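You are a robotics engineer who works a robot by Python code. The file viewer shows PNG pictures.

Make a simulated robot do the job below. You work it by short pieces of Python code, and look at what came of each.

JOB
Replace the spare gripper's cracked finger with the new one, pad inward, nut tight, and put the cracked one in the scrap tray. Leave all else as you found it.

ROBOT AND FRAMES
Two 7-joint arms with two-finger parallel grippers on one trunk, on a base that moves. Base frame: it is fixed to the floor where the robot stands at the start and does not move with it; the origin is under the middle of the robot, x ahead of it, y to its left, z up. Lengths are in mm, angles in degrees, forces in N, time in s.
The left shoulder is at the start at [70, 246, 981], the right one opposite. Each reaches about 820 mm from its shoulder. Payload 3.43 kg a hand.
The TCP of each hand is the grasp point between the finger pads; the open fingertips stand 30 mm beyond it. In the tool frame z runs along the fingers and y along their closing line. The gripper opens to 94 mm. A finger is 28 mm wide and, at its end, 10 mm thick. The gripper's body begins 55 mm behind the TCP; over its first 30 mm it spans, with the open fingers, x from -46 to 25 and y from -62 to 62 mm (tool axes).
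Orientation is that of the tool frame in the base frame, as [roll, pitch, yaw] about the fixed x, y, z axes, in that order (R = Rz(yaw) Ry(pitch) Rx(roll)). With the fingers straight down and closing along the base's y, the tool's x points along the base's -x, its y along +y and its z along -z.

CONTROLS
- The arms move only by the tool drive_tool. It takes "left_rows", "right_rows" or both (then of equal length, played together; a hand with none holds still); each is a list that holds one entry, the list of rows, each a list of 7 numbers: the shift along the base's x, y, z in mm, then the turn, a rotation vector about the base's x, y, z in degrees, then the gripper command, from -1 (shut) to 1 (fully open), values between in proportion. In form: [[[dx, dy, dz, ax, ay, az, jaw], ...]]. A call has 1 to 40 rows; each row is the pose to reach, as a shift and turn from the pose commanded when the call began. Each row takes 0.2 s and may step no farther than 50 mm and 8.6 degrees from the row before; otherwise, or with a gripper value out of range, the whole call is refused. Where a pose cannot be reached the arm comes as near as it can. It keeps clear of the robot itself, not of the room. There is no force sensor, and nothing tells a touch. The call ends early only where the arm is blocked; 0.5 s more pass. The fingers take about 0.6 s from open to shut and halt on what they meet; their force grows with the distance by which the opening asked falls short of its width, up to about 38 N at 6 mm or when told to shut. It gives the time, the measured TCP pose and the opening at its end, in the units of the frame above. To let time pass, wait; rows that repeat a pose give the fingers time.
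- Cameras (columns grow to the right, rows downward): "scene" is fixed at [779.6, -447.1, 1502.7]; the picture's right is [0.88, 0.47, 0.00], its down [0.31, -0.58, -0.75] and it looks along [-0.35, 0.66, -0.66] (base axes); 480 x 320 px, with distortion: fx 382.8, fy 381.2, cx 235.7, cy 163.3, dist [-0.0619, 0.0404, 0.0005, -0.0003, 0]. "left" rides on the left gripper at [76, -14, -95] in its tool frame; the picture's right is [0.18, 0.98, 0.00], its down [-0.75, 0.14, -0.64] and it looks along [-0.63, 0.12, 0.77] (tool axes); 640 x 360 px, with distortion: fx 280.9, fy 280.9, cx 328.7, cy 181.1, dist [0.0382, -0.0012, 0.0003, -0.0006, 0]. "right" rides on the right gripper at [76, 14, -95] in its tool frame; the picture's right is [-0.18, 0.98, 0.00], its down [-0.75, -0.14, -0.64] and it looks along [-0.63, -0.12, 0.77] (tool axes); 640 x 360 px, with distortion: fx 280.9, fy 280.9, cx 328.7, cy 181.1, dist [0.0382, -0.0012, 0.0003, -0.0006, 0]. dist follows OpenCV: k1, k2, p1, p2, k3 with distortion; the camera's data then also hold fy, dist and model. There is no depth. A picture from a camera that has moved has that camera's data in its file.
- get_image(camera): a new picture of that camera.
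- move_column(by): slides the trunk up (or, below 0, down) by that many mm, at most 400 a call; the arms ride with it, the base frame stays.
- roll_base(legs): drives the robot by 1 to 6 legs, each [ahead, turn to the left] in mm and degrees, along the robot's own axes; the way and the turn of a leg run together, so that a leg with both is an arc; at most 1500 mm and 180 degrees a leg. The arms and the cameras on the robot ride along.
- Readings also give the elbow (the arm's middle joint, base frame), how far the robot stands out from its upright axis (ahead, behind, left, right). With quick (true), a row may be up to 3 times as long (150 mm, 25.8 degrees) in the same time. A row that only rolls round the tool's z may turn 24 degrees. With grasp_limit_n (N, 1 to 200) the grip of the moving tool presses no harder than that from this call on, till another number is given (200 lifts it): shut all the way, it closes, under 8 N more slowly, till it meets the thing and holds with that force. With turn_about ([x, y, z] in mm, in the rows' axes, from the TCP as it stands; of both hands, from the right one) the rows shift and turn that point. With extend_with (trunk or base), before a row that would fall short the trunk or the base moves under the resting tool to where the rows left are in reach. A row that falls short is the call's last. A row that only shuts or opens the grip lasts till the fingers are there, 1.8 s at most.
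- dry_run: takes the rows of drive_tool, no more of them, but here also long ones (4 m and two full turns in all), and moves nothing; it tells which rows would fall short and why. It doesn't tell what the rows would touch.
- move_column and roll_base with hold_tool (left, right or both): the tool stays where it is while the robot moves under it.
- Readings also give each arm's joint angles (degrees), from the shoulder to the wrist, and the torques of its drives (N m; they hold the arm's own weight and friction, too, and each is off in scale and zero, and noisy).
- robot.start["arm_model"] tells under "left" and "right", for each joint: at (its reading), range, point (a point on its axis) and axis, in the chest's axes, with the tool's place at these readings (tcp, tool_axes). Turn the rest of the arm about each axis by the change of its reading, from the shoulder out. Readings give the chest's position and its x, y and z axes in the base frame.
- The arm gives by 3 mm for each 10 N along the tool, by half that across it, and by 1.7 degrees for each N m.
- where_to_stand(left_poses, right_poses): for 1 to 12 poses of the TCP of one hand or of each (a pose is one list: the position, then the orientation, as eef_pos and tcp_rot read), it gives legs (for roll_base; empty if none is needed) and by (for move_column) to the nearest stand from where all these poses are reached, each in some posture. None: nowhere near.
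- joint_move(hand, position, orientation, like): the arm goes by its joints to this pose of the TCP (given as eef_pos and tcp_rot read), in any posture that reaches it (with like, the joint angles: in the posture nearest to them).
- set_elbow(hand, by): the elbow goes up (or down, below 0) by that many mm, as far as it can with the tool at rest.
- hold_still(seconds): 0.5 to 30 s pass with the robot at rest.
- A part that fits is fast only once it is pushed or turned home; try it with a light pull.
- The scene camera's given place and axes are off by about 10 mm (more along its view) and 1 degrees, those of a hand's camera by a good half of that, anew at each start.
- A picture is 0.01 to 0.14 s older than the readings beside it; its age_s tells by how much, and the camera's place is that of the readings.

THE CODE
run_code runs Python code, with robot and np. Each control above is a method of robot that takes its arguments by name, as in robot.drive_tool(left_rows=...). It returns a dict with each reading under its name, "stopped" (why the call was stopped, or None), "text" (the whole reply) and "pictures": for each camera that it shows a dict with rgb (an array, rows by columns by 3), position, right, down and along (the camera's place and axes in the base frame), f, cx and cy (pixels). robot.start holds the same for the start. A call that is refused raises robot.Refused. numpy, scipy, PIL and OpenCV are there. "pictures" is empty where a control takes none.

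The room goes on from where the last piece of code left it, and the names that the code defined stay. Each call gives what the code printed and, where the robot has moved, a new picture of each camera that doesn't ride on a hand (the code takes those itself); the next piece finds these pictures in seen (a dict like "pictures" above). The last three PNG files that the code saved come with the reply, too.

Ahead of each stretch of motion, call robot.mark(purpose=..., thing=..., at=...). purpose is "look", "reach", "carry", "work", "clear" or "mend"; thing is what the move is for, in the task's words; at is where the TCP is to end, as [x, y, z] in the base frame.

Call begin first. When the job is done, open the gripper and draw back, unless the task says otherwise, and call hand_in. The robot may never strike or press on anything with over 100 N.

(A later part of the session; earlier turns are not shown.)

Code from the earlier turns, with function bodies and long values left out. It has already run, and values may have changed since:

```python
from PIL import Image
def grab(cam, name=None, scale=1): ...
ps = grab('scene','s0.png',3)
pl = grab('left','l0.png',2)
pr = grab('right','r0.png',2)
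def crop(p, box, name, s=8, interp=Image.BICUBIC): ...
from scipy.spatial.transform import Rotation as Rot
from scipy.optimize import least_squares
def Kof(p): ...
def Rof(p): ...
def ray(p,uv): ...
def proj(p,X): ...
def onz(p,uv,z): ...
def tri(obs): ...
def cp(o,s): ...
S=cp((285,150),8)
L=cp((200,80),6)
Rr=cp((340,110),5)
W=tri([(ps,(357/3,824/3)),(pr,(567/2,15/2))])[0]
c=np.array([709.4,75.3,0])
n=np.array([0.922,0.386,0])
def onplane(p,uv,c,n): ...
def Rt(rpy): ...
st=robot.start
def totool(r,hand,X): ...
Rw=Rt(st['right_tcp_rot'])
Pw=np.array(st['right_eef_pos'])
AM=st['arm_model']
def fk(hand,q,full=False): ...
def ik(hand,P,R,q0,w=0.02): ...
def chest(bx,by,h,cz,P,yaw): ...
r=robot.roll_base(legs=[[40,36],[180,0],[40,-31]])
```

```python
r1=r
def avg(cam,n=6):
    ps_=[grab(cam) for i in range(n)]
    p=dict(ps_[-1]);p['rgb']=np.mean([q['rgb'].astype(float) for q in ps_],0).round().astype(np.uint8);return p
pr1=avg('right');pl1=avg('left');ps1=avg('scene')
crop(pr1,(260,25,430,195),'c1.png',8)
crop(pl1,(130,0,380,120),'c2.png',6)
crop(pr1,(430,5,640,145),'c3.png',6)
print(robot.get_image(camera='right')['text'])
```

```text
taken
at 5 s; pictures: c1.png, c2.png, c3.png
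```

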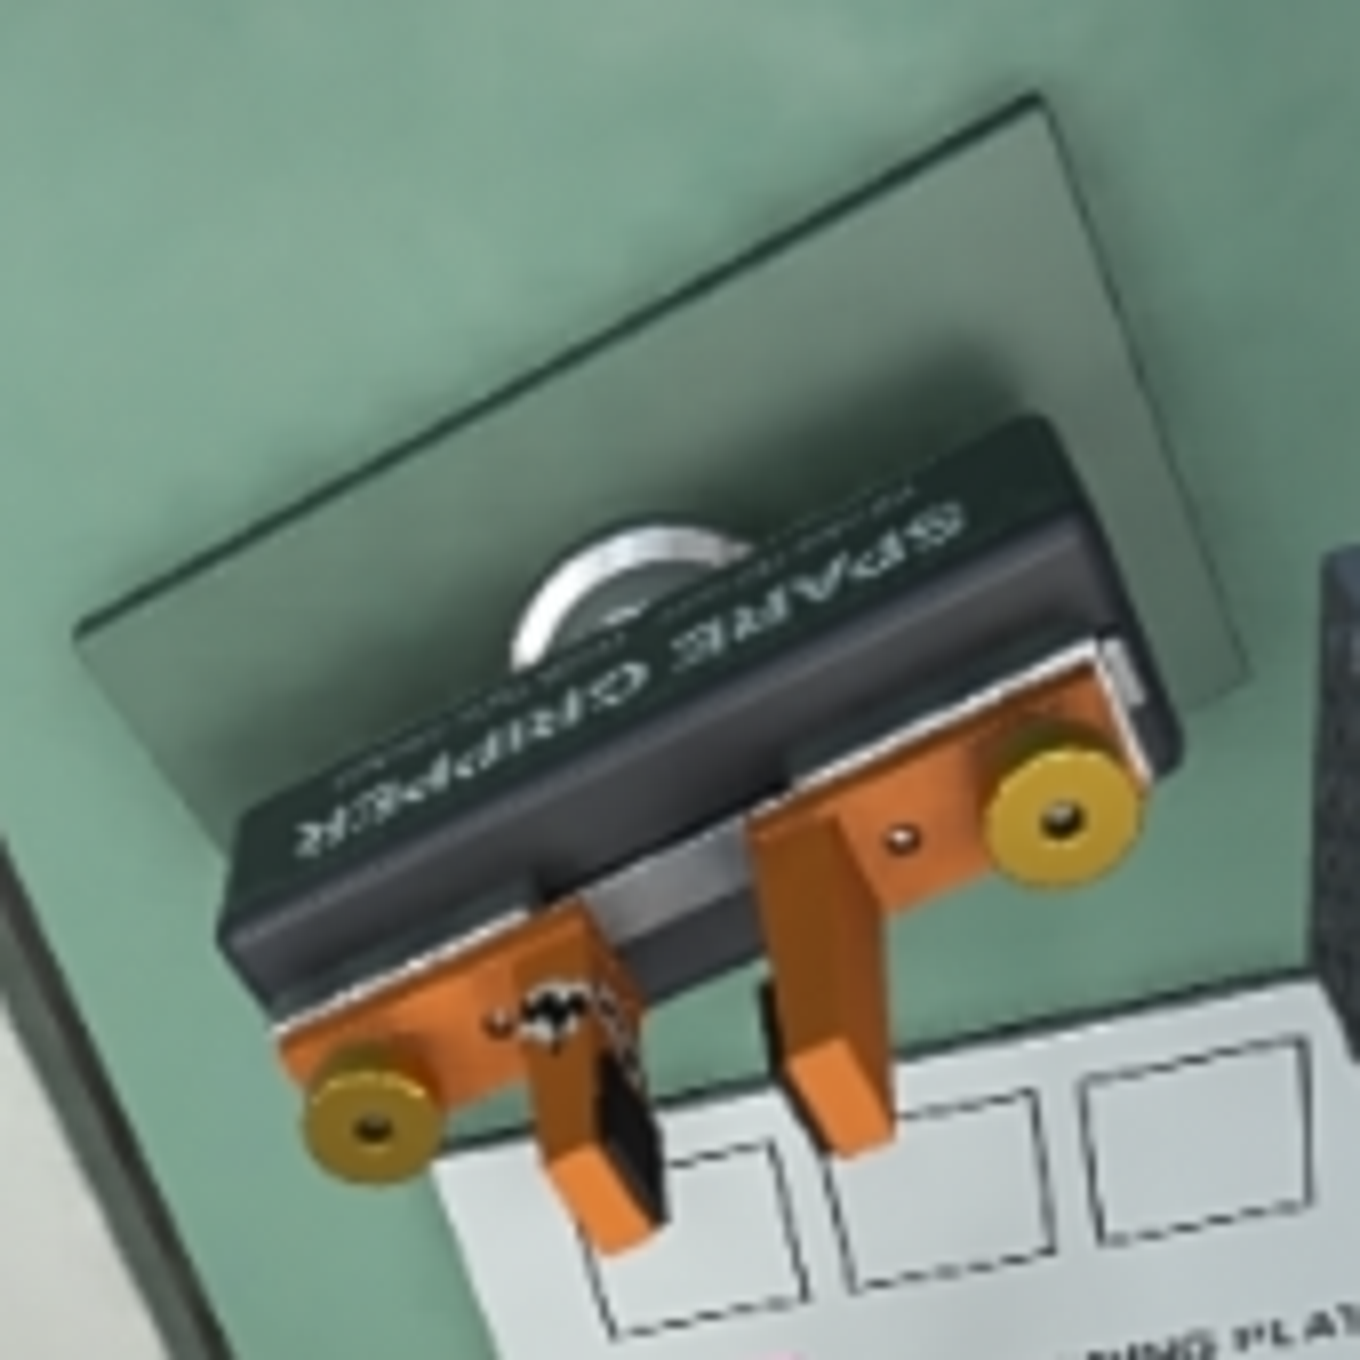

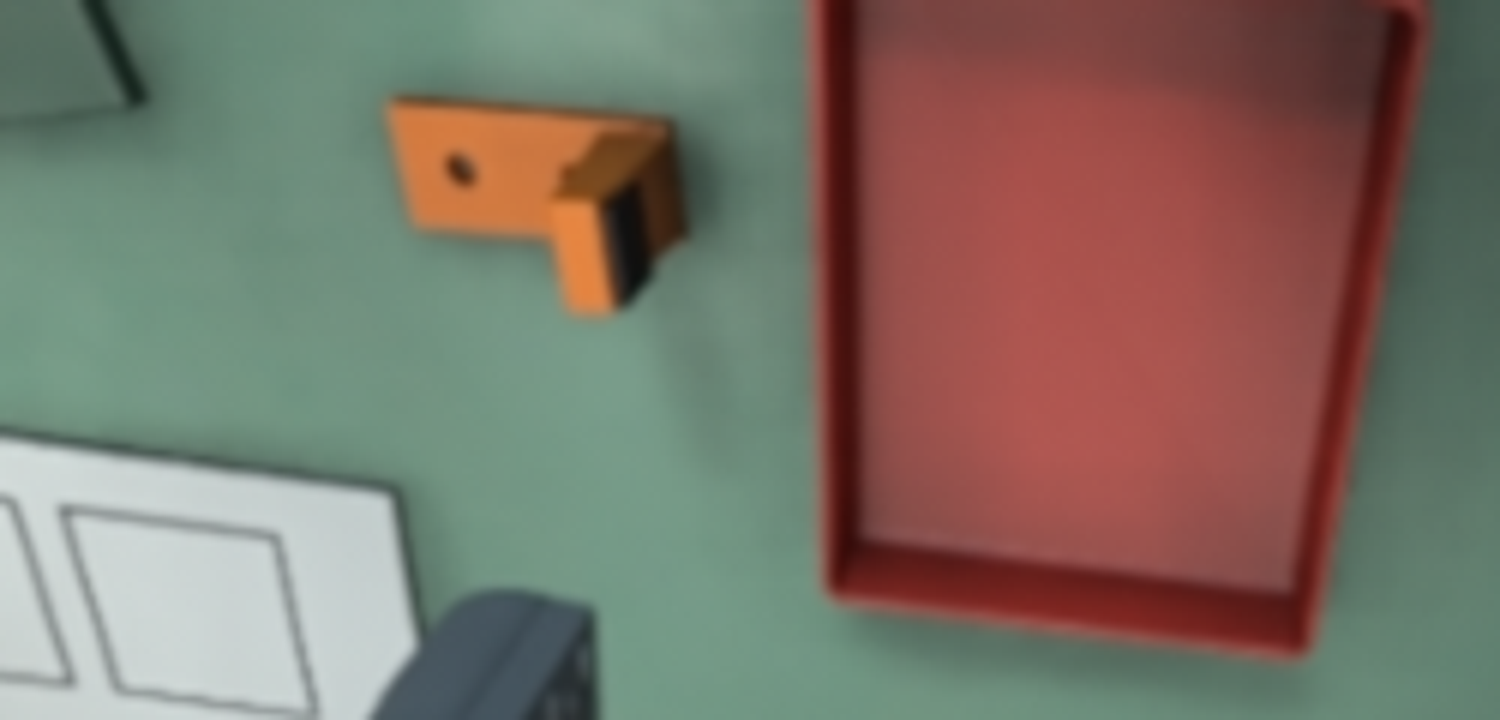

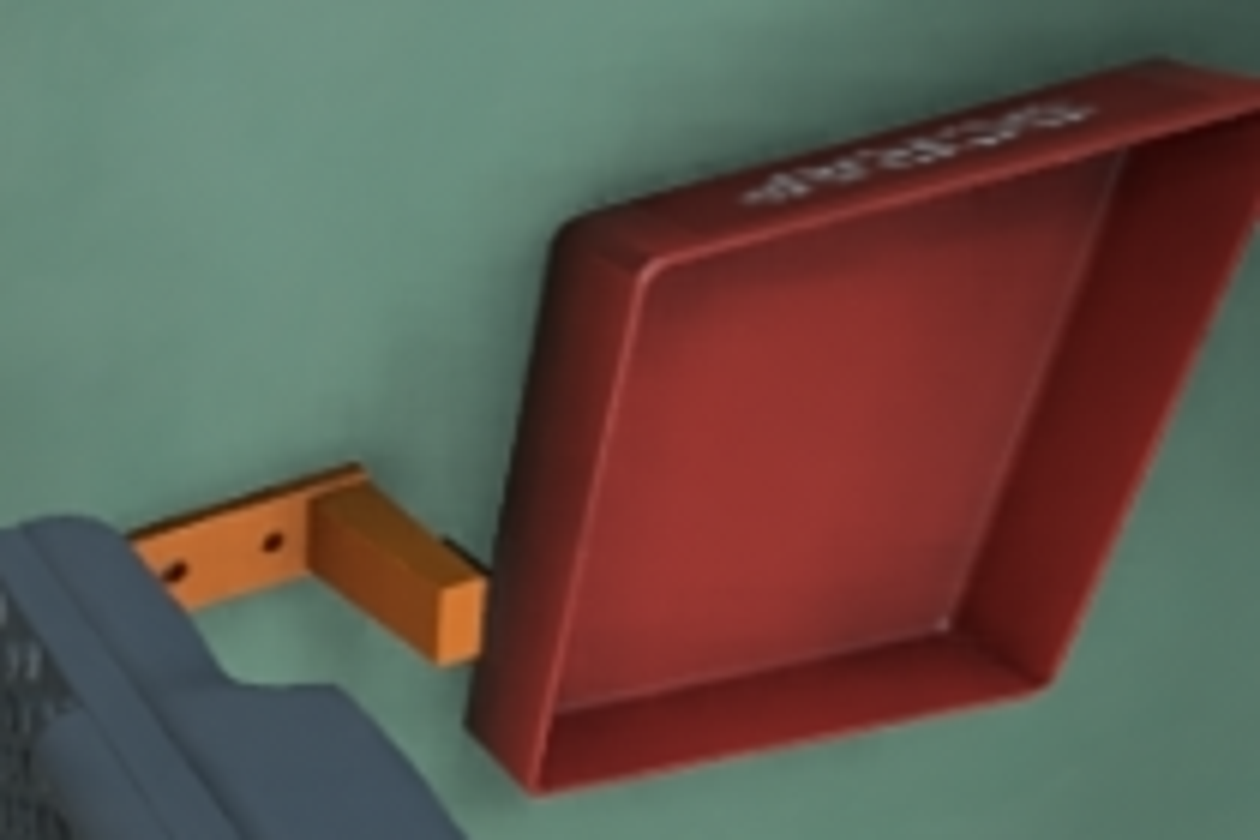

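```python
OBS=[]
def add(cam,p,f,**kw):
    for k,v in kw.items(): OBS.append((cam,p,k,np.array(f(*v),float)))
H=lambda u,v:(u/2-.5,v/2-.5)
T3=lambda u,v:(u/3-.5,v/3-.5)
add('scene',ps,S,hin=(513,334),hout=(510,390),ntop=(555,152),pFL=(42,517),pFR=(475,545),pNL=(47,1175),nut=(370,738),top=(387,455),top2=(372,330),pin=(351,688),scNL=(770,528))
add('scene',ps,T3,tNL=(670,885),tFL=(906,349),trA=(1158,521),trB=(1168,438),wc=(357,824))
add('left',pl,L,hin=(727,491),hout=(648,494),ntop=(785,613),pFL=(275,112),pFR=(425,478),trA=(903,738),scNL=(563,666))
add('left',pl,H,pNL=(258,243),tNL=(133,67),tFL=(1061,130))
add('right',pr,Rr,hin=(1057,314),ntop=(1226,402),pNL=(197,402),tNL=(30,163),trA=(1260,462))
add('right',pr,H,wc=(567,15))
C1=cp((260,25),8);C2=cp((130,0),6);C3=cp((430,5),6)
add('right',pr1,C1,nut=(373,1128),nut2=(1063,820),pin=(500,1023),pin2=(901,840),top=(602,1198),top2=(842,1098),pFL=(1043,106),pNL=(75,645),pFR=(1250,678),scNL=(1317,980))
add('right',pr1,C3,hin=(273,542),hout=(175,572),ntop=(463,620),trA=(535,795),trB=(1052,686))
add('right',pr1,H,tNL=(426,46))
add('left',pl1,C2,hout=(461,170),ntop=(586,256),trA=(829,598),trB=(1308,657),pFR=(132,103),scNL=(395,492))
def corr(p,c):
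    R=Rof(p);q=dict(p);q['position']=np.array(p['position'])+R@c[:3]
    R2=R@Rot.from_rotvec(np.radians(c[3:])).as_matrix();q['right'],q['down'],q['along']=R2.T;return q
CAL={k:np.zeros(6) for k in('scene','left','right')};PT={}
def bundle(verbose=True,extra=None):
    from collections import Counter
    cnt=Counter(o[2] for o in OBS);names=[k for k in cnt if cnt[k]>1]
    obs=[o for o in OBS if o[2] in names]
    X0=[PT[k] if k in PT else tri([(o[1],o[3]) for o in obs if o[2]==k])[0] for k in names]
    cams=list(CAL);pics=[]
    for o in obs:
        if o[0]!='scene' and not any(o[1] is q for q in pics): pics.append(o[1])
    groups={}
    for o in obs: groups.setdefault(id(o[1]),[]).append(o)
    pi={id(q):i for i,q in enumerate(pics)}
    def unpack(x):
        return {k:x[6*i:6*i+6] for i,k in enumerate(cams)},x[18:18+6*len(pics)].reshape(-1,6),dict(zip(names,x[18+6*len(pics):].reshape(-1,3)))
    def res(x,rep=False):
        c,d,P=unpack(x);out=[]
        for g,os_ in groups.items():
            cam,p=os_[0][:2];cc=c[cam]+(d[pi[g]] if g in pi else 0)
            e=proj(corr(p,cc),[P[o[2]] for o in os_])-np.array([o[3] for o in os_])
            if rep: print(cam,np.round(p['position']),{o[2]:round(float(np.linalg.norm(k)),1) for o,k in zip(os_,e)})
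            out.append(e.ravel()/0.4)
        for k in cams: out.append(c[k]/(np.r_[8,8,12,.8,.8,.8] if k=='scene' else np.r_[4,4,4,.5,.5,.5]))
        out.append((d/np.r_[.25,.25,.25,.06,.06,.06]).ravel())
        if extra: out.append(extra(c,P))
        return np.concatenate(out)
    s=least_squares(res,np.r_[np.concatenate([CAL[k] for k in cams]),np.zeros(6*len(pics)),np.ravel(X0)],loss='soft_l1',f_scale=2)
    c,d,P=unpack(s.x);CAL.update(c);PT.update(P)
    sd=np.sqrt(np.diag(np.linalg.inv(s.jac.T@s.jac)));sc,_,sP=unpack(sd)
    if verbose:
        res(s.x,True)
        for k in cams:print(k,c[k],'+-',sc[k])
        for k in P:print(k,P[k],'+-',sP[k])
bundle()
q=corr(pr1,CAL['right'])
print(np.linalg.norm(onz(q,C1(303,1128),PT['nut'][2])-onz(q,C1(443,1128),PT['nut'][2])), onz(q,C1(1063,820),PT['nut'][2]))
```

```text
scene [ 780. -447. 1503.] {'hin': 0.1, 'hout': 0.2, 'ntop': 0.2, 'pFL': 0.2, 'pFR': 0.6, 'pNL': 0.6, 'nut': 0.0, 'top': 0.1, 'top2': 0.0, 'pin': 0.1, 'scNL': 1.0, 'tNL': 0.2, 'tFL': 0.3, 'trA': 0.1, 'trB': 0.5, 'wc': 0.2}
left [ 394.  250. 1257.] {'hin': 0.2, 'hout': 0.2, 'ntop': 0.2, 'pFL': 0.3, 'pFR': 0.6, 'trA': 0.2, 'scNL': 0.5, 'pNL': 0.6, 'tNL': 0.4, 'tFL': 0.1}
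right [ 270.  -83. 1264.] {'hin': 0.2, 'ntop': 0.3, 'pNL': 0.3, 'tNL': 0.1, 'trA': 0.7, 'wc': 0.1}
right [ 493.   71. 1262.] {'nut': 0.0, 'pin': 0.1, 'top': 0.0, 'top2': 0.0, 'pFL': 0.3, 'pNL': 0.3, 'pFR': 0.4, 'scNL': 14.3, 'hin': 0.2, 'hout': 0.3, 'ntop': 0.2, 'trA': 0.2, 'trB': 0.4, 'tNL': 0.5}
left [ 585.  413. 1258.] {'hout': 0.1, 'ntop': 0.3, 'trA': 0.7, 'trB': 0.3, 'pFR': 0.1, 'scNL': 0.4}
scene [  6.65   3.76 -11.09   0.36  -0.39   0.53] +- [4.79 5.38 4.71 0.37 0.23 0.3 ]
left [ 3.8  -4.44 -3.88 -0.28 -0.18 -0.24] +- [3.31 3.51 3.14 0.32 0.31 0.22]
right [-1.32  2.38  2.3   0.28 -0.05  0.15] +- [3.14 3.32 3.11 0.33 0.24 0.19]
hin [714.39 295.76 805.88] +- [3.88 3.78 3.91]
hout [720.05 270.36 806.37] +- [3.86 3.77 3.75]
ntop [710.36 314.98 868.61] +- [3.67 3.55 3.71]
pFL [609.09 150.88 808.17] +- [3.79 3.78 3.67]
pFR [727.3  198.98 808.15] +- [3.91 3.87 3.62]
pNL [693.13 -50.88 805.21] +- [4.11 4.14 3.57]
nut [734.64  13.5  933.31] +- [3.83 3.81 3.48]
top [717.84  55.65 981.03] +- [3.7  3.62 3.44]
top2 [702.34  94.09 981.14] +- [3.63 3.54 3.46]
pin [724.44  37.86 918.55] +- [3.81 3.79 3.49]
scNL [807.8  250.38 801.84] +- [4.06 3.96 4.03]
tNL [ 565.99 -104.49  794.43] +- [4.05 4.12 3.49]
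tFL [477.28 588.32 793.96] +- [3.62 5.09 6.34]
trA [785.67 371.32 837.49] +- [3.89 3.66 4.  ]
trB [768.53 497.46 835.69] +- [3.92 3.62 4.54]
wc [ 330.6  -160.08  773.97] +- [3.92 4.11 4.21]
25.368423581359927 [685.56 135.91 933.31]
at 5 s; pictures: none, as the robot has not moved
```

```python
OBS[:]=[o for o in OBS if not(o[1] is pr1 and o[2]=='scNL')]
LAST=r1
CMD={h:dict(P=np.array(r1[h+'_eef_pos'],float),R=Rt(r1[h+'_tcp_rot']),gap=94.) for h in('left','right')}
def jaw(g): return float(np.clip(g/47-1,-1,1))
def ease(n):
    t=np.arange(1,n+1)/n;a=min(.3,2.5/n)
    v=1/(1-a)
    return np.where(t<a,v*t*t/(2*a),np.where(t>1-a,1-v*(1-t)**2/(2*a),v*(t-a/2)))
def mkrows(hand,dP,dyaw=0,gap=None,n=None,tilt=np.zeros(3),via=None,vmax=35,wmax=8.2):
    g0=CMD[hand]['gap'];gap=g0 if gap is None else gap;dP=np.array(dP,float)
    def build(n):
        rows=[]
        for s in ease(n):
            if via is None: p=dP*s
            else:
                cps=[np.zeros(3)]+[np.array(v,float) for v in via]+[dP]
                while len(cps)>1: cps=[a*(1-s)+b*s for a,b in zip(cps[:-1],cps[1:])]
                p=cps[0]
            if np.any(tilt): rv=np.degrees((Rot.from_rotvec(np.radians(tilt*s))*Rot.from_rotvec([0,0,np.radians(dyaw*s)])).as_rotvec())
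            else: rv=[0,0,dyaw*s]
            rows.append([*map(float,p),*map(float,rv),jaw(g0+(gap-g0)*s)])
        return rows
    if n: return build(n)
    for n in range(2,41):
        rows=build(n);A=np.array([[0]*7]+rows)
        dr=np.degrees((Rot.from_rotvec(np.radians(A[1:,3:6]))*Rot.from_rotvec(np.radians(A[:-1,3:6])).inv()).magnitude())
        if np.linalg.norm(np.diff(A[:,:3],axis=0),axis=1).max()<=vmax and dr.max()<=wmax: return rows
    return rows
def show(r,hands=('left','right')):
    print('t',r['time'],'stopped',r['stopped'])
    for h in hands: print(h,r[h+'_eef_pos'],r[h+'_tcp_rot'],'gap',r[h+'_finger_gap'],'cmd',CMD[h]['P'],'\n  q',r[h+'_joint angles'],'tau',r[h+'_joint torques'])
def drive(quiet=False,**kw):
    global LAST
    a={k:([v] if k.endswith('_rows') else v) for k,v in kw.items()}
    r=robot.drive_tool(**a);LAST=r;hs=[]
    for h in('left','right'):
        if h+'_rows' in kw:
            e=np.array(kw[h+'_rows'][-1]);CMD[h]['P']=CMD[h]['P']+e[:3];CMD[h]['R']=Rot.from_rotvec(np.radians(e[3:6])).as_matrix()@CMD[h]['R'];CMD[h]['gap']=47*(e[6]+1);hs.append(h)
    if not quiet or r['stopped']: show(r,hs)
    if r['stopped']: print(r['text'])
    return r
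def level(hand):
    z=Rt(LAST[hand+'_tcp_rot'])[:,2];return np.degrees(np.cross(z,[0,0,-1]))
def pos(hand): return np.array(LAST[hand+'_eef_pos'],float)
def yaw(hand): return LAST[hand+'_tcp_rot'][2]
tgt=np.array([725,22,1065.])
rows=mkrows('right',tgt-pos('right'),-115,gap=64,tilt=level('right'))
print(len(rows));print(robot.dry_run(right_rows=[rows])['text'])
robot.mark(purpose='reach',thing='nut',at=tgt.tolist())
r2=drive(right_rows=rows);print(r2['text'])
pr2=avg('right');Image.fromarray(pr2['rgb']).resize((1280,720),Image.LANCZOS).save('r2.png')
```

```text
17
every row is in reach
t 9.1 stopped None
right [725.8, 20.8, 1064.6] [179.9, 0.5, 69.8] gap 63.9 cmd [ 725.   22. 1065.] 
  q [134.1, 30.9, 73.3, 79.6, 76.9, 131.8, -65.6] tau [18.83, -0.27, 5.64, -2.7, 0.04, -0.2, 0.14]
time: 9.1
left_eef_pos: [659.5, 434.2, 1162.2]
left_tcp_rot: [180.0, 0.0, -175.0]
left_finger_gap: 93.9
left_joint angles: [169.3, 14.8, 16.2, 70.7, 28.3, -128.0, 55.8]
left_joint torques: [16.04, -1.7, 3.66, -9.53, 0.03, -0.17, -0.12]
left_elbow: [339.0, 455.6, 1254.5]
right_eef_pos: [725.8, 20.8, 1064.6]
right_tcp_rot: [179.9, 0.5, 69.8]
right_finger_gap: 63.9
right_joint angles: [134.1, 30.9, 73.3, 79.6, 76.9, 131.8, -65.6]
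right_joint torques: [18.83, -0.27, 5.64, -2.7, 0.04, -0.2, 0.14]
right_elbow: [512.9, -218.0, 1157.0]
right joints allow a turn about the tool's z of: [250.0, -100.0]
trunk travel left (down, up): [-561.0, 279.0]
robot x, y, heading: [218.9, 125.6, 4.9]
stands out: [569.0, 272.0, 377.0, 446.0]
chest position: [216.1, 130.0, 982.2]
chest axes: [[0.9962, 0.0876, -0.0002], [-0.0876, 0.9962, -0.0001], [0.0001, 0.0001, 1.0]]
at 9 s; pictures: scene, r2.png
```

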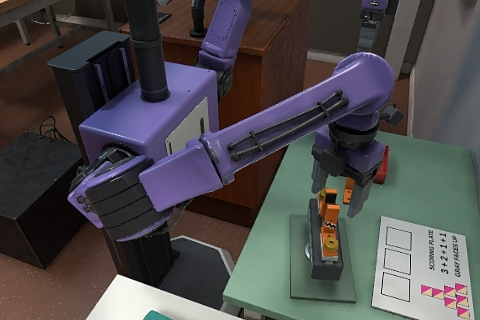

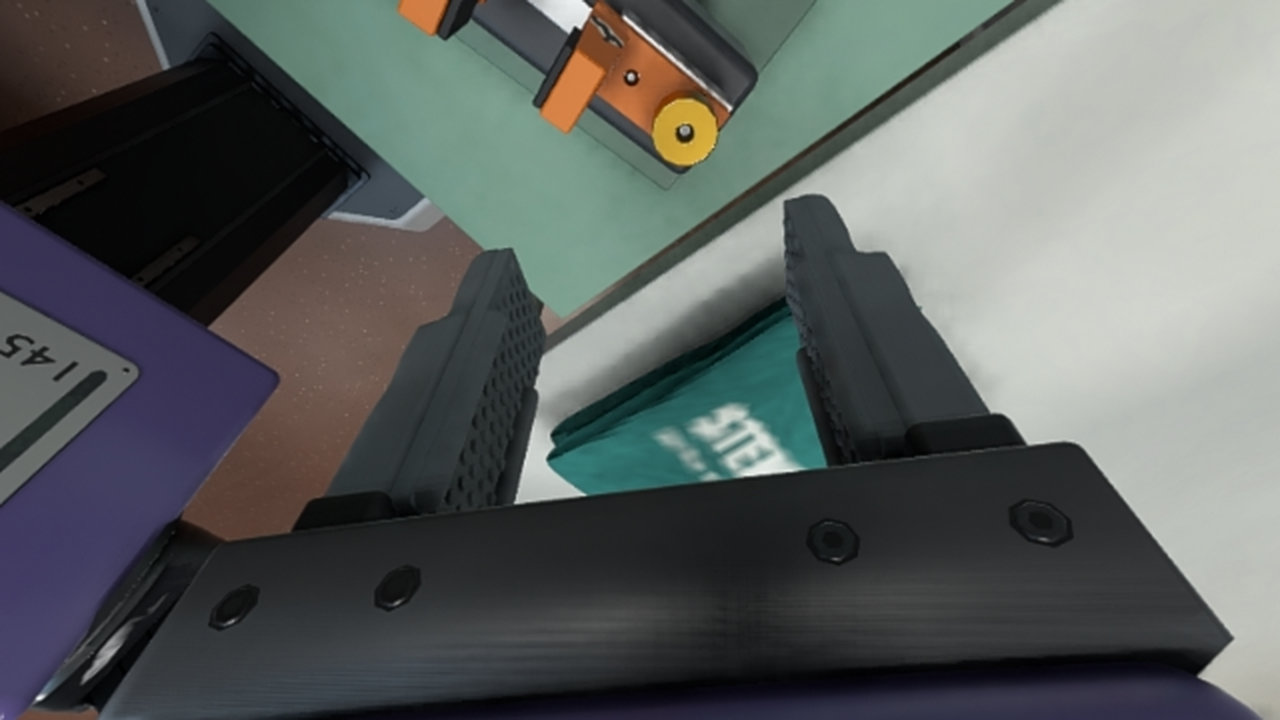

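```python
crop(pr2,(190,0,390,110),'c1.png',7)
tgt=np.array([734.5,13.5,1028.])
rows=mkrows('right',tgt-pos('right'),-137,gap=50,tilt=level('right')*0.5)
print(len(rows))
robot.mark(purpose='reach',thing='nut',at=tgt.tolist())
r3=drive(right_rows=rows);print([l for l in r3['text'].split('\n') if 'allow' in l])
pr3=avg('right');Image.fromarray(pr3['rgb']).resize((1280,720),Image.LANCZOS).save('r3.png')
crop(pr3,(240,0,440,170),'c2.png',7)
```

```text
20
t 13.7 stopped None
right [734.6, 15.2, 1027.8] [179.9, 0.7, -67.4] gap 49.9 cmd [ 733.7   14.7 1028.4] 
  q [120.0, 35.8, 87.9, 84.2, 62.5, 136.7, 72.7] tau [20.26, -0.92, 6.11, -1.65, 0.03, -0.14, 0.08]
["right joints allow a turn about the tool's z of: [110.0, -240.0]"]
at 14 s; pictures: scene, c1.png, r3.png, c2.png
```

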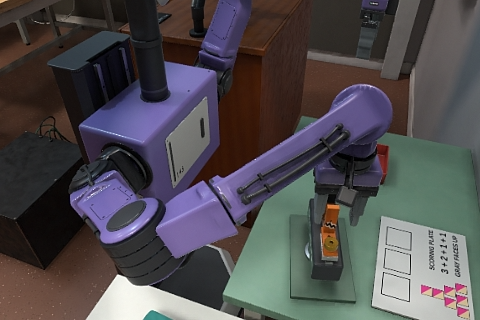

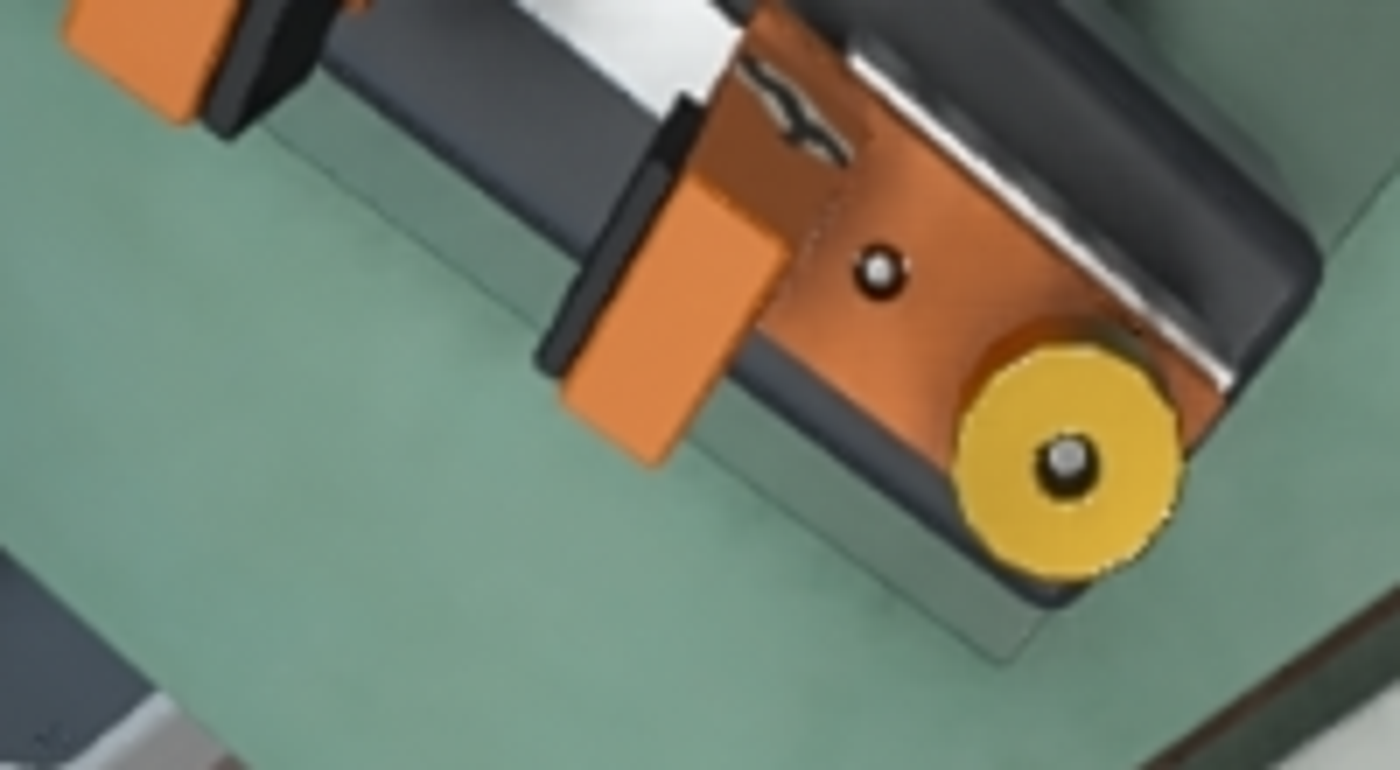

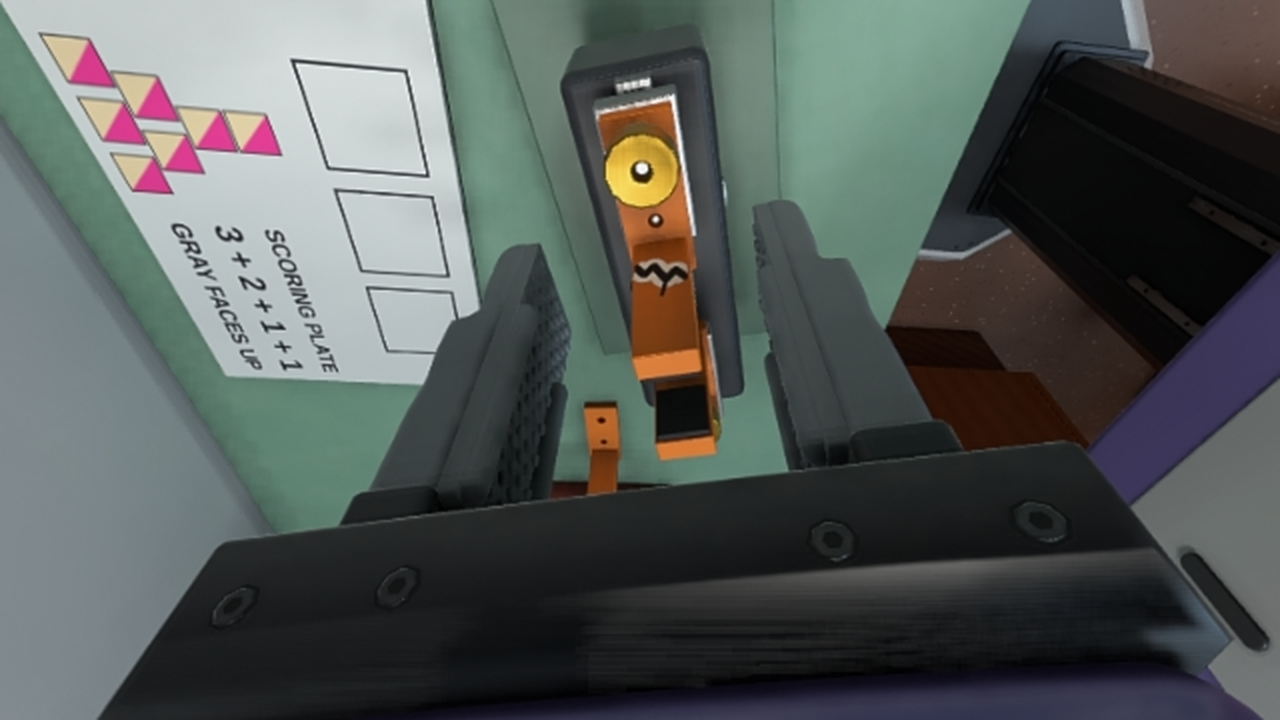

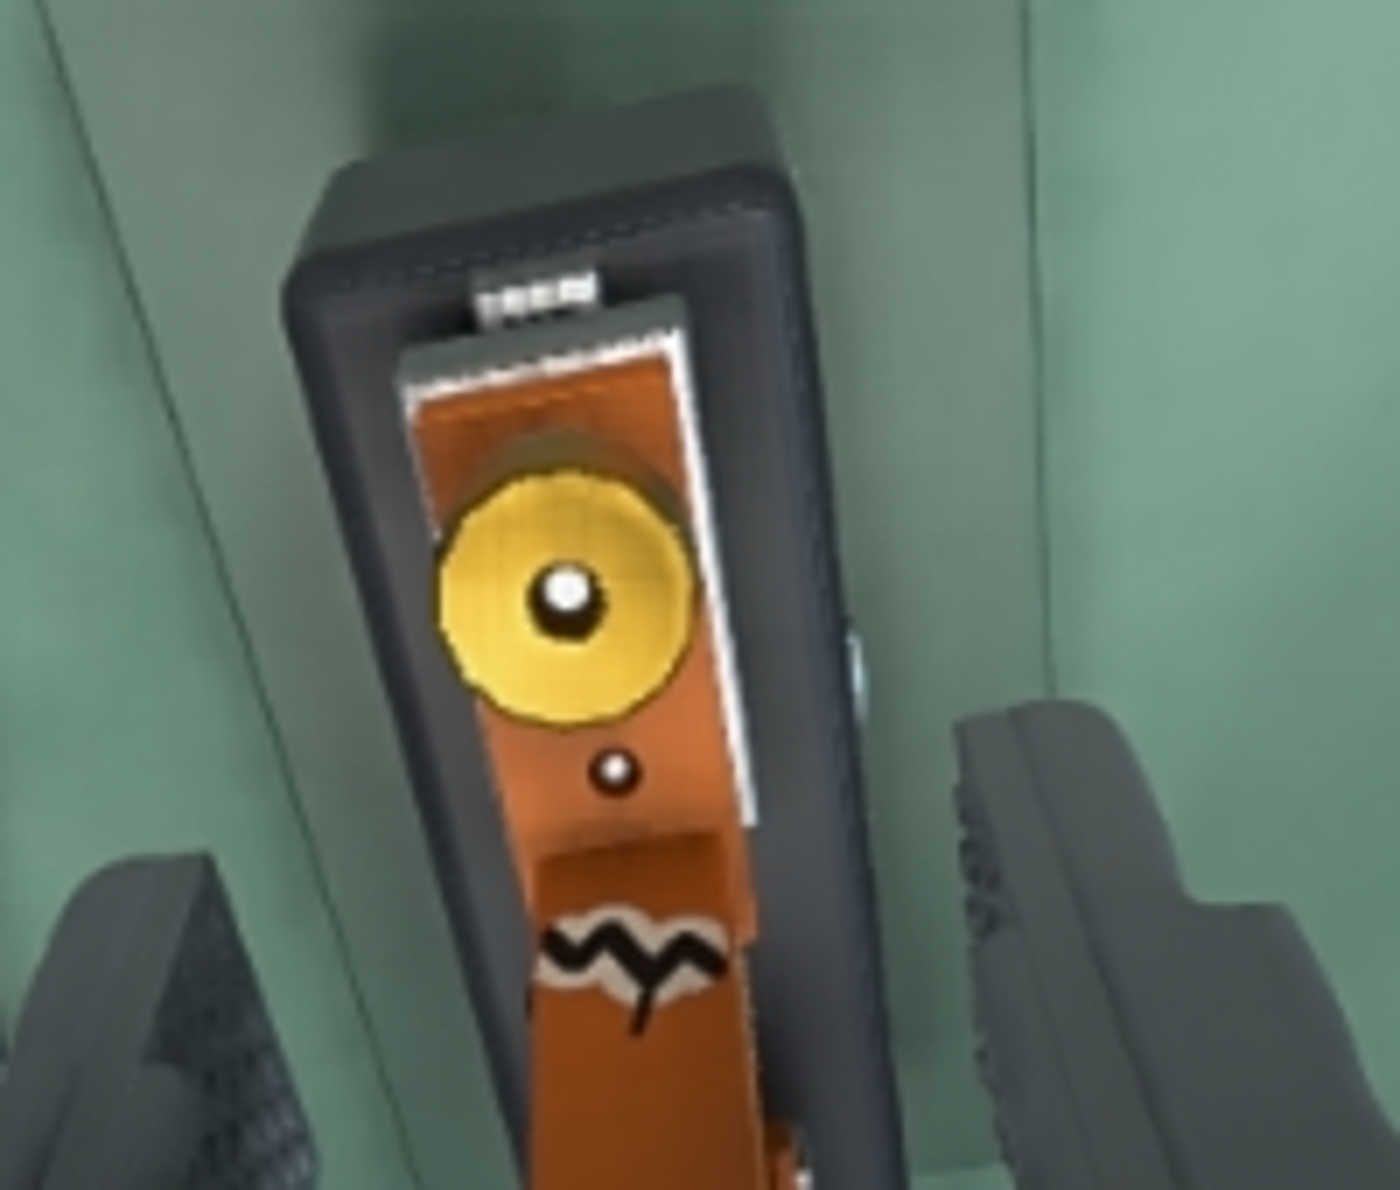

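```python
_mk=mkrows
def mkrows(hand,dP,dyaw=0,gap=None,n=None,tilt=np.zeros(3),via=None,vmax=35,wmax=8.2):
    rows=_mk(hand,dP,dyaw,gap,n,np.zeros(3),via,vmax,wmax)
    if np.any(tilt):
        for row,s in zip(rows,ease(len(rows))):
            row[3:6]=map(float,np.degrees((Rot.from_rotvec(np.radians(row[3:6]))*Rot.from_rotvec(np.radians(tilt*s))).as_rotvec()))
    return rows
print(Rot.from_matrix(CMD['right']['R']).as_euler('xyz',degrees=True))
crop(pr3,(280,165,380,255),'c1.png',12)
A=cp((190,0),7);B=cp((240,0),7)
add('right',pr2,A,nut=(1067,464),pin=(881,272),stud=(1067,456),tA=(790,246),tB=(655,470),tC=(561,402),tD=(694,174),pNR=(1003,665),t2A=(183,128),t2B=(63,42))
add('right',pr2,H,tNL=(563,317))
add('right',pr3,B,nut=(567,600),pin=(615,772),stud=(567,588))
add('right',pr3,H,scNL=(466,0) ) if False else None
add('scene',ps,S,pNR=(565,1208))
add('right',pr1,C1,tA=(545,1163),tD=(592,1143),tC=(662,1232),tB=(610,1256),t2A=(843,1160),t2B=(895,1140))
```

```text
[179.65   0.72 -67.4 ]
at 14 s; pictures: c1.png
```

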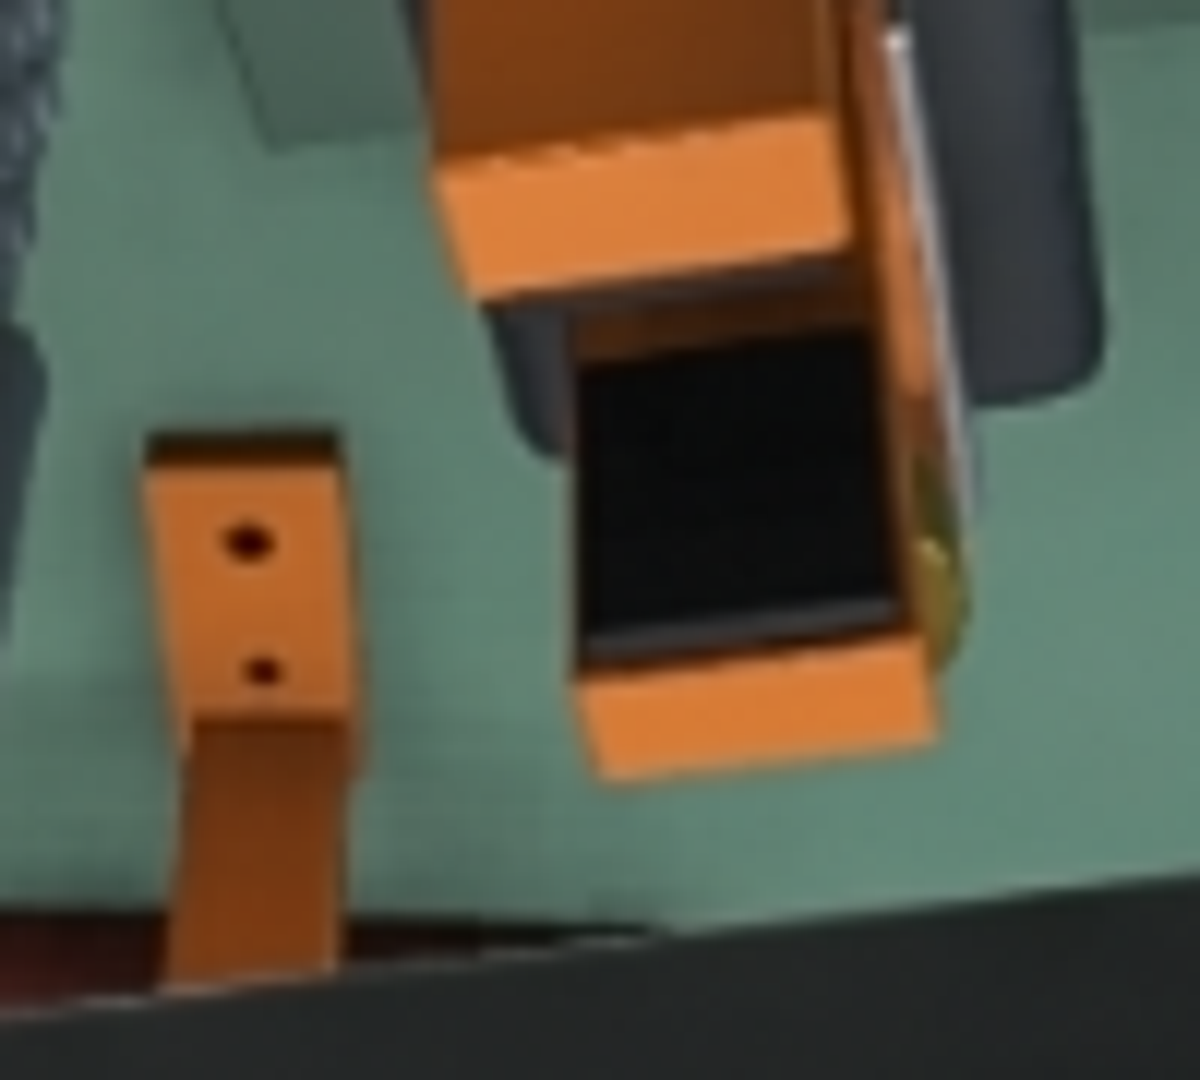

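```python
OBS[:]=[o for o in OBS if not((o[1] is pr1 and o[2] in('tA','tB','tC','tD','t2A','t2B')) or o[2]=='pNR')]
add('right',pr1,C1,tB=(545,1163),tC=(592,1143),tD=(662,1232),tA=(610,1256),t2A=(786,1058),t2B=(843,1036))
add('right',pr2,A,pNL=(1003,665))
D=cp((280,165),12)
add('right',pr3,D,tB=(826,110),tA=(434,168),tD=(478,305),tC=(852,240),t2A=(915,635),t2B=(938,740),pFR=(272,152),hout=(247,541),hin=(262,671))
bundle()
q=corr(pr3,CAL['right']);zt=PT['nut'][2]
rim=np.array([onz(q,B(*uv),zt) for uv in[(435,598),(698,590),(567,466),(567,730)]]);print(rim,np.linalg.norm(rim[0]-rim[1]),np.linalg.norm(rim[2]-rim[3]))
print('hole',np.linalg.norm(onz(q,B(527,600),zt)-onz(q,B(607,600),zt)),'stud tip',np.linalg.norm(onz(q,B(544,588),zt)-onz(q,B(590,588),zt)))
u=PT['pin']-PT['nut'];u[2]=0;print(np.linalg.norm(u),np.degrees(np.arctan2(u[1],u[0])))
u=PT['t2B']-PT['tB'];print(np.degrees(np.arctan2(u[1],u[0])));u=PT['pFL']-PT['pNL'];print(np.degrees(np.arctan2(u[1],u[0])))
u=PT['nut2'] if 'nut2' in PT else onz(corr(pr1,CAL['right']),C1(1063,820),zt);u=u-PT['nut'];print(np.degrees(np.arctan2(u[1],u[0])))
u=u/np.linalg.norm(u);n=np.array([u[1],-u[0],0])
for k in('tA','tB','tC','tD','t2A','t2B','pin','stud'):d=PT[k]-PT['nut'];print(k,d@u,d@n,d[2])
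```

```text
scene [ 780. -447. 1503.] {'hin': 0.3, 'hout': 0.2, 'ntop': 0.2, 'pFL': 0.3, 'pFR': 0.5, 'pNL': 0.6, 'nut': 0.1, 'top': 0.1, 'top2': 0.0, 'pin': 0.5, 'scNL': 0.2, 'tNL': 0.2, 'tFL': 0.2, 'trA': 0.1, 'trB': 0.5, 'wc': 0.4}
left [ 394.  250. 1257.] {'hin': 0.3, 'hout': 0.4, 'ntop': 0.3, 'pFL': 0.3, 'pFR': 0.6, 'trA': 0.3, 'scNL': 0.3, 'pNL': 1.3, 'tNL': 0.4, 'tFL': 0.1}
right [ 270.  -83. 1264.] {'hin': 0.2, 'ntop': 0.2, 'pNL': 0.3, 'tNL': 0.2, 'trA': 0.7, 'wc': 0.2}
right [ 493.   71. 1262.] {'nut': 0.3, 'pin': 0.1, 'top': 0.0, 'top2': 0.0, 'pFL': 0.4, 'pNL': 0.4, 'pFR': 0.2, 'hin': 0.0, 'hout': 0.1, 'ntop': 0.1, 'trA': 0.3, 'trB': 0.3, 'tNL': 0.5, 'tB': 0.3, 'tC': 0.6, 'tD': 0.8, 'tA': 0.1, 't2A': 0.6, 't2B': 0.5}
left [ 585.  413. 1258.] {'hout': 0.1, 'ntop': 0.3, 'trA': 0.5, 'trB': 0.2, 'pFR': 0.3, 'scNL': 0.1}
right [ 766.   90. 1159.] {'nut': 0.4, 'pin': 0.1, 'stud': 0.3, 'tA': 0.1, 'tB': 0.1, 'tC': 0.2, 'tD': 0.7, 't2A': 0.1, 't2B': 0.4, 'tNL': 0.2, 'pNL': 0.7}
right [ 750.  -61. 1124.] {'nut': 0.3, 'pin': 0.3, 'stud': 0.2, 'tB': 0.2, 'tA': 0.1, 'tD': 0.5, 'tC': 0.2, 't2A': 0.3, 't2B': 0.5, 'pFR': 0.2, 'hout': 0.3, 'hin': 0.2}
scene [ 10.61   8.17 -10.97   0.76  -0.44   0.36] +- [2.59 3.76 2.64 0.21 0.17 0.19]
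left [ 4.59 -1.39 -4.07 -0.3   0.13 -0.19] +- [2.5  2.74 2.58 0.26 0.24 0.15]
right [-0.34  1.97  2.49  0.07  0.26  0.17] +- [0.41 2.07 2.36 0.12 0.09 0.11]
hin [716.45 299.76 807.54] +- [0.84 1.1  3.5 ]
hout [722.21 274.27 807.55] +- [0.75 0.94 3.45]
ntop [712.06 318.73 870.68] +- [0.89 1.06 3.39]
pFL [611.37 154.37 809.39] +- [0.73 0.77 3.54]
pFR [729.42 203.13 809.82] +- [0.64 0.79 3.41]
pNL [695.07 -47.38 807.01] +- [0.56 0.54 3.4 ]
nut [737.24  16.71 932.9 ] +- [0.34 0.36 3.23]
top [720.34  58.57 981.18] +- [0.79 0.59 3.3 ]
top2 [704.68  97.11 981.4 ] +- [0.79 0.62 3.32]
pin [727.34  40.85 917.98] +- [0.34 0.39 3.25]
scNL [808.31 255.74 804.58] +- [1.   1.03 3.62]
tNL [ 568.93 -101.05  794.48] +- [0.61 0.57 3.34]
tFL [478.   591.1  798.53] +- [1.54 3.58 5.05]
trA [787.2  375.35 840.06] +- [1.14 1.24 3.56]
trB [769.62 501.19 838.95] +- [1.41 1.77 3.77]
wc [ 333.15 -157.25  773.66] +- [0.95 0.91 3.89]
stud [737.21  16.65 929.72] +- [0.35 0.37 3.27]
tA [731.84  58.7  982.1 ] +- [0.31 0.39 3.15]
tB [711.89  50.28 982.22] +- [0.32 0.37 3.15]
tC [708.38  58.73 982.51] +- [0.33 0.38 3.15]
tD [728.03  67.06 983.01] +- [0.35 0.41 3.16]
t2A [696.04  89.2  982.54] +- [0.39 0.43 3.15]
t2B [692.52  97.66 983.09] +- [0.41 0.45 3.16]
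[[750.16  19.77 932.9 ]
 [725.04  13.67 932.9 ]
 [739.85   4.77 932.9 ]
 [734.87  30.61 932.9 ]] 25.85054389717753 26.31737767083779
hole 7.872789019428439 stud tip 4.5081565378007555
26.090931890578172 112.29199572860726
112.23676261861084
112.53088031824153
112.2102874519066
tA 40.91844433684984 10.874770781298785 49.19946994265331
tB 40.6650793066879 -10.771742739559844 49.310481809236535
tC 49.80999784169506 -10.828762440170108 49.60792136016073
tD 50.0942461680239 10.509150258084286 50.107552738736445
t2A 82.68579160651468 -10.743116558117821 49.635744453963525
t2B 91.84853832026566 -10.795393534048456 50.18474666136956
pin 26.09090536002173 -0.03720770321691983 -14.924125631427955
stud -0.03816683063555313 -0.046122424996163876 -3.183146329809915
at 14 s; pictures: none, as the robot has not moved
```

```python
def mosaic(items,name,s=12,cols=3):
    ims=[Image.fromarray(p['rgb']).crop(b) for p,b in items]
    ims=[im.resize((im.width*s,im.height*s),Image.BICUBIC) for im in ims]
    w,h=ims[0].size;M=Image.new('RGB',(w*cols,h*((len(ims)+cols-1)//cols)))
    for i,im in enumerate(ims):M.paste(im,(w*(i%cols),h*(i//cols)))
    M.save(name)
mosaic([(pr1,(205,120,255,180)),(pr2,(230,120,280,180)),(pr3,(242,120,292,180)),(pr1,(412,85,462,145)),(pr2,(382,85,432,145)),(pr3,(366,85,416,145))],'c1.png',10)
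```

```text
at 14 s; pictures: c1.png
```

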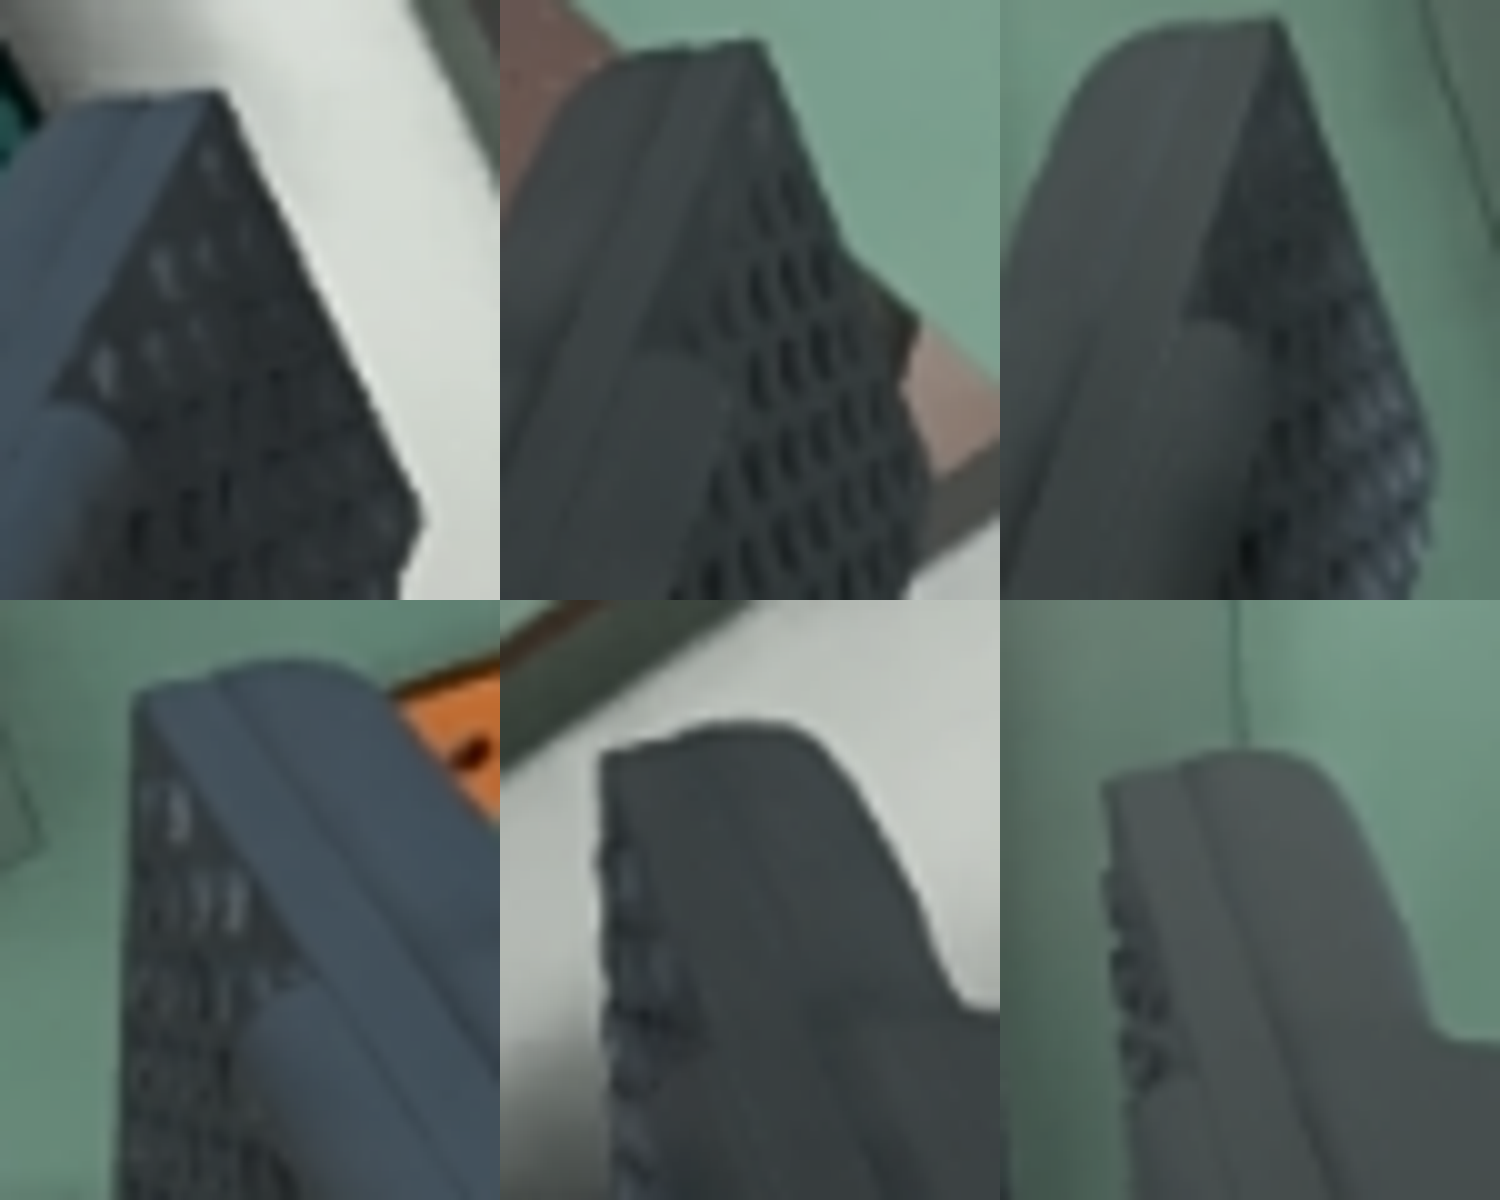

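```python
def toolcam(p,r,hand):
    R=Rt(r[hand+'_tcp_rot']);q=dict(p);q['position']=(np.array(p['position'])-r[hand+'_eef_pos'])@R
    for k in('right','down','along'):q[k]=np.array(p[k])@R
    return q
for p,r in((pr1,r1),(pr2,r2),(pr3,r3)):
    t=toolcam(p,r,'right');print(t['position'],t['right'].round(4).tolist(),t['along'].round(4).tolist())
TCr=toolcam(pr3,r3,'right');TCl=toolcam(pl1,r1,'left')
tips=[(-1,94,cp((205,120),10)(220,90)),(-1,63.9,cp((230,120),10)(262,40)),(-1,49.9,cp((242,120),10)(278,17)),
      (1,94,cp((412,85),10)(134,93)),(1,63.9,cp((382,85),10)(99,155)),(1,49.9,cp((366,85),10)(101,183))]
far=[(-1,94,cp((205,120),10)(426,518)),(-1,49.9,cp((242,120),10)(440,462))]
tc=corr(TCr,CAL['right'])
def f(x):
    return np.concatenate([(proj(tc,[x[0],x[1]+s*(g/2+x[3]),x[2]])[0]-uv) for s,g,uv in tips]+[(proj(tc,[x[4],x[1]+s*(g/2+x[3]),x[2]])[0]-uv) for s,g,uv in far])
s=least_squares(f,[14,0,30,0,-14]);print(s.x,s.fun,tc['position'])
```

```text
[ 75.36  15.86 -93.92] [-0.1835, 0.983, -0.0004] [-0.631, -0.1175, 0.7668]
[ 77.84  14.16 -95.06] [-0.1838, 0.9829, -0.002] [-0.6332, -0.1169, 0.7652]
[ 75.57  15.11 -97.2 ] [-0.1835, 0.983, -0.0015] [-0.6327, -0.1168, 0.7654]
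[ 13.13   0.62  27.08   0.8  -14.14] [-0.09  0.13  0.05  0.14  0.28  0.06 -0.16 -0.03 -0.23 -0.15  0.33 -0.21 -0.14  0.22 -0.06 -0.13] [ 72.58  14.21 -96.56]
at 14 s; pictures: none, as the robot has not moved
```

```python
g=robot.get_image(camera='right');print([k for k in g]);print({k:v for k,v in g['pictures']['right'].items() if k!='rgb'})
MOUNT={}
for h,lst in(('right',[(pr,st),(pr1,r1),(pr2,r2),(pr3,r3)]),('left',[(pl,st),(pl1,r1)])):
    Rs=[Rof(toolcam(p,r,h)) for p,r in lst];Rm=Rot.from_matrix(Rs).mean()
    print(h,Rm.as_matrix().T.round(4).tolist(),[np.degrees((Rot.from_matrix(R)*Rm.inv()).as_rotvec()).round(2).tolist() for R in Rs])
    print([toolcam(p,r,h)['position'].round(1).tolist() for p,r in lst])
    MOUNT[h]=(np.array([76,14 if h=='right' else -14,-95.]),Rm.as_matrix())
def tcpcam(p,h):
    R=Rof(p)@MOUNT[h][1].T;return np.array(p['position'])-R@MOUNT[h][0],R
cm=[np.array(r1['right_eef_pos']),np.array([725,22,1065.]),CMD['right']['P']]
for (p,r),c_ in zip(((pr1,r1),(pr2,r2),(pr3,r3)),cm):
    P,R=tcpcam(p,'right');print('cam-cmd',P-c_,'read-cmd',r['right_eef_pos']-c_,Rot.from_matrix(R).as_euler('xyz',degrees=True),r['right_tcp_rot'])
```

```text
['stopped', 'text', 'taken', 'pictures']
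{'position': array([ 750.3,  -61.4, 1124.1]), 'right': array([-0.98, -0.21,  0.01]), 'down': array([-0.15,  0.74,  0.65]), 'along': array([-0.14,  0.64, -0.76]), 'f': 280.9, 'cx': 328.7, 'cy': 181.1, 'fy': 280.9, 'dist': array([ 0.04, -0.  ,  0.  , -0.  ,  0.  ]), 'model': 'radial', 'age_s': 0.093}
right [[-0.1835, 0.983, -0.0013], [-0.7526, -0.1414, -0.6431], [-0.6324, -0.1171, 0.7658]] [[0.01, -0.01, -0.02], [0.03, 0.1, 0.0], [-0.03, -0.06, 0.02], [-0.01, -0.03, -0.0]]
[[76.6, 13.4, -95.2], [75.4, 15.9, -93.9], [77.8, 14.2, -95.1], [75.6, 15.1, -97.2]]
left [[0.1853, 0.9827, 0.0003], [-0.7532, 0.1422, -0.6422], [-0.6311, 0.1188, 0.7665]] [[-0.03, 0.06, -0.05], [0.03, -0.06, 0.05]]
[[75.4, -15.2, -96.3], [75.8, -14.8, -95.8]]
cam-cmd [ 0.33  1.85 -1.19] read-cmd [0. 0. 0.] [ 179.63    0.   -175.4 ] [179.6, 0.1, -175.4]
cam-cmd [ 1.58  0.38 -0.28] read-cmd [ 0.8 -1.2 -0.4] [179.87   0.56  69.78] [179.9, 0.5, 69.8]
cam-cmd [-0.32  0.49  1.65] read-cmd [ 0.9  0.5 -0.6] [179.89   0.73 -67.4 ] [179.9, 0.7, -67.4]
at 14 s; pictures: none, as the robot has not moved
```

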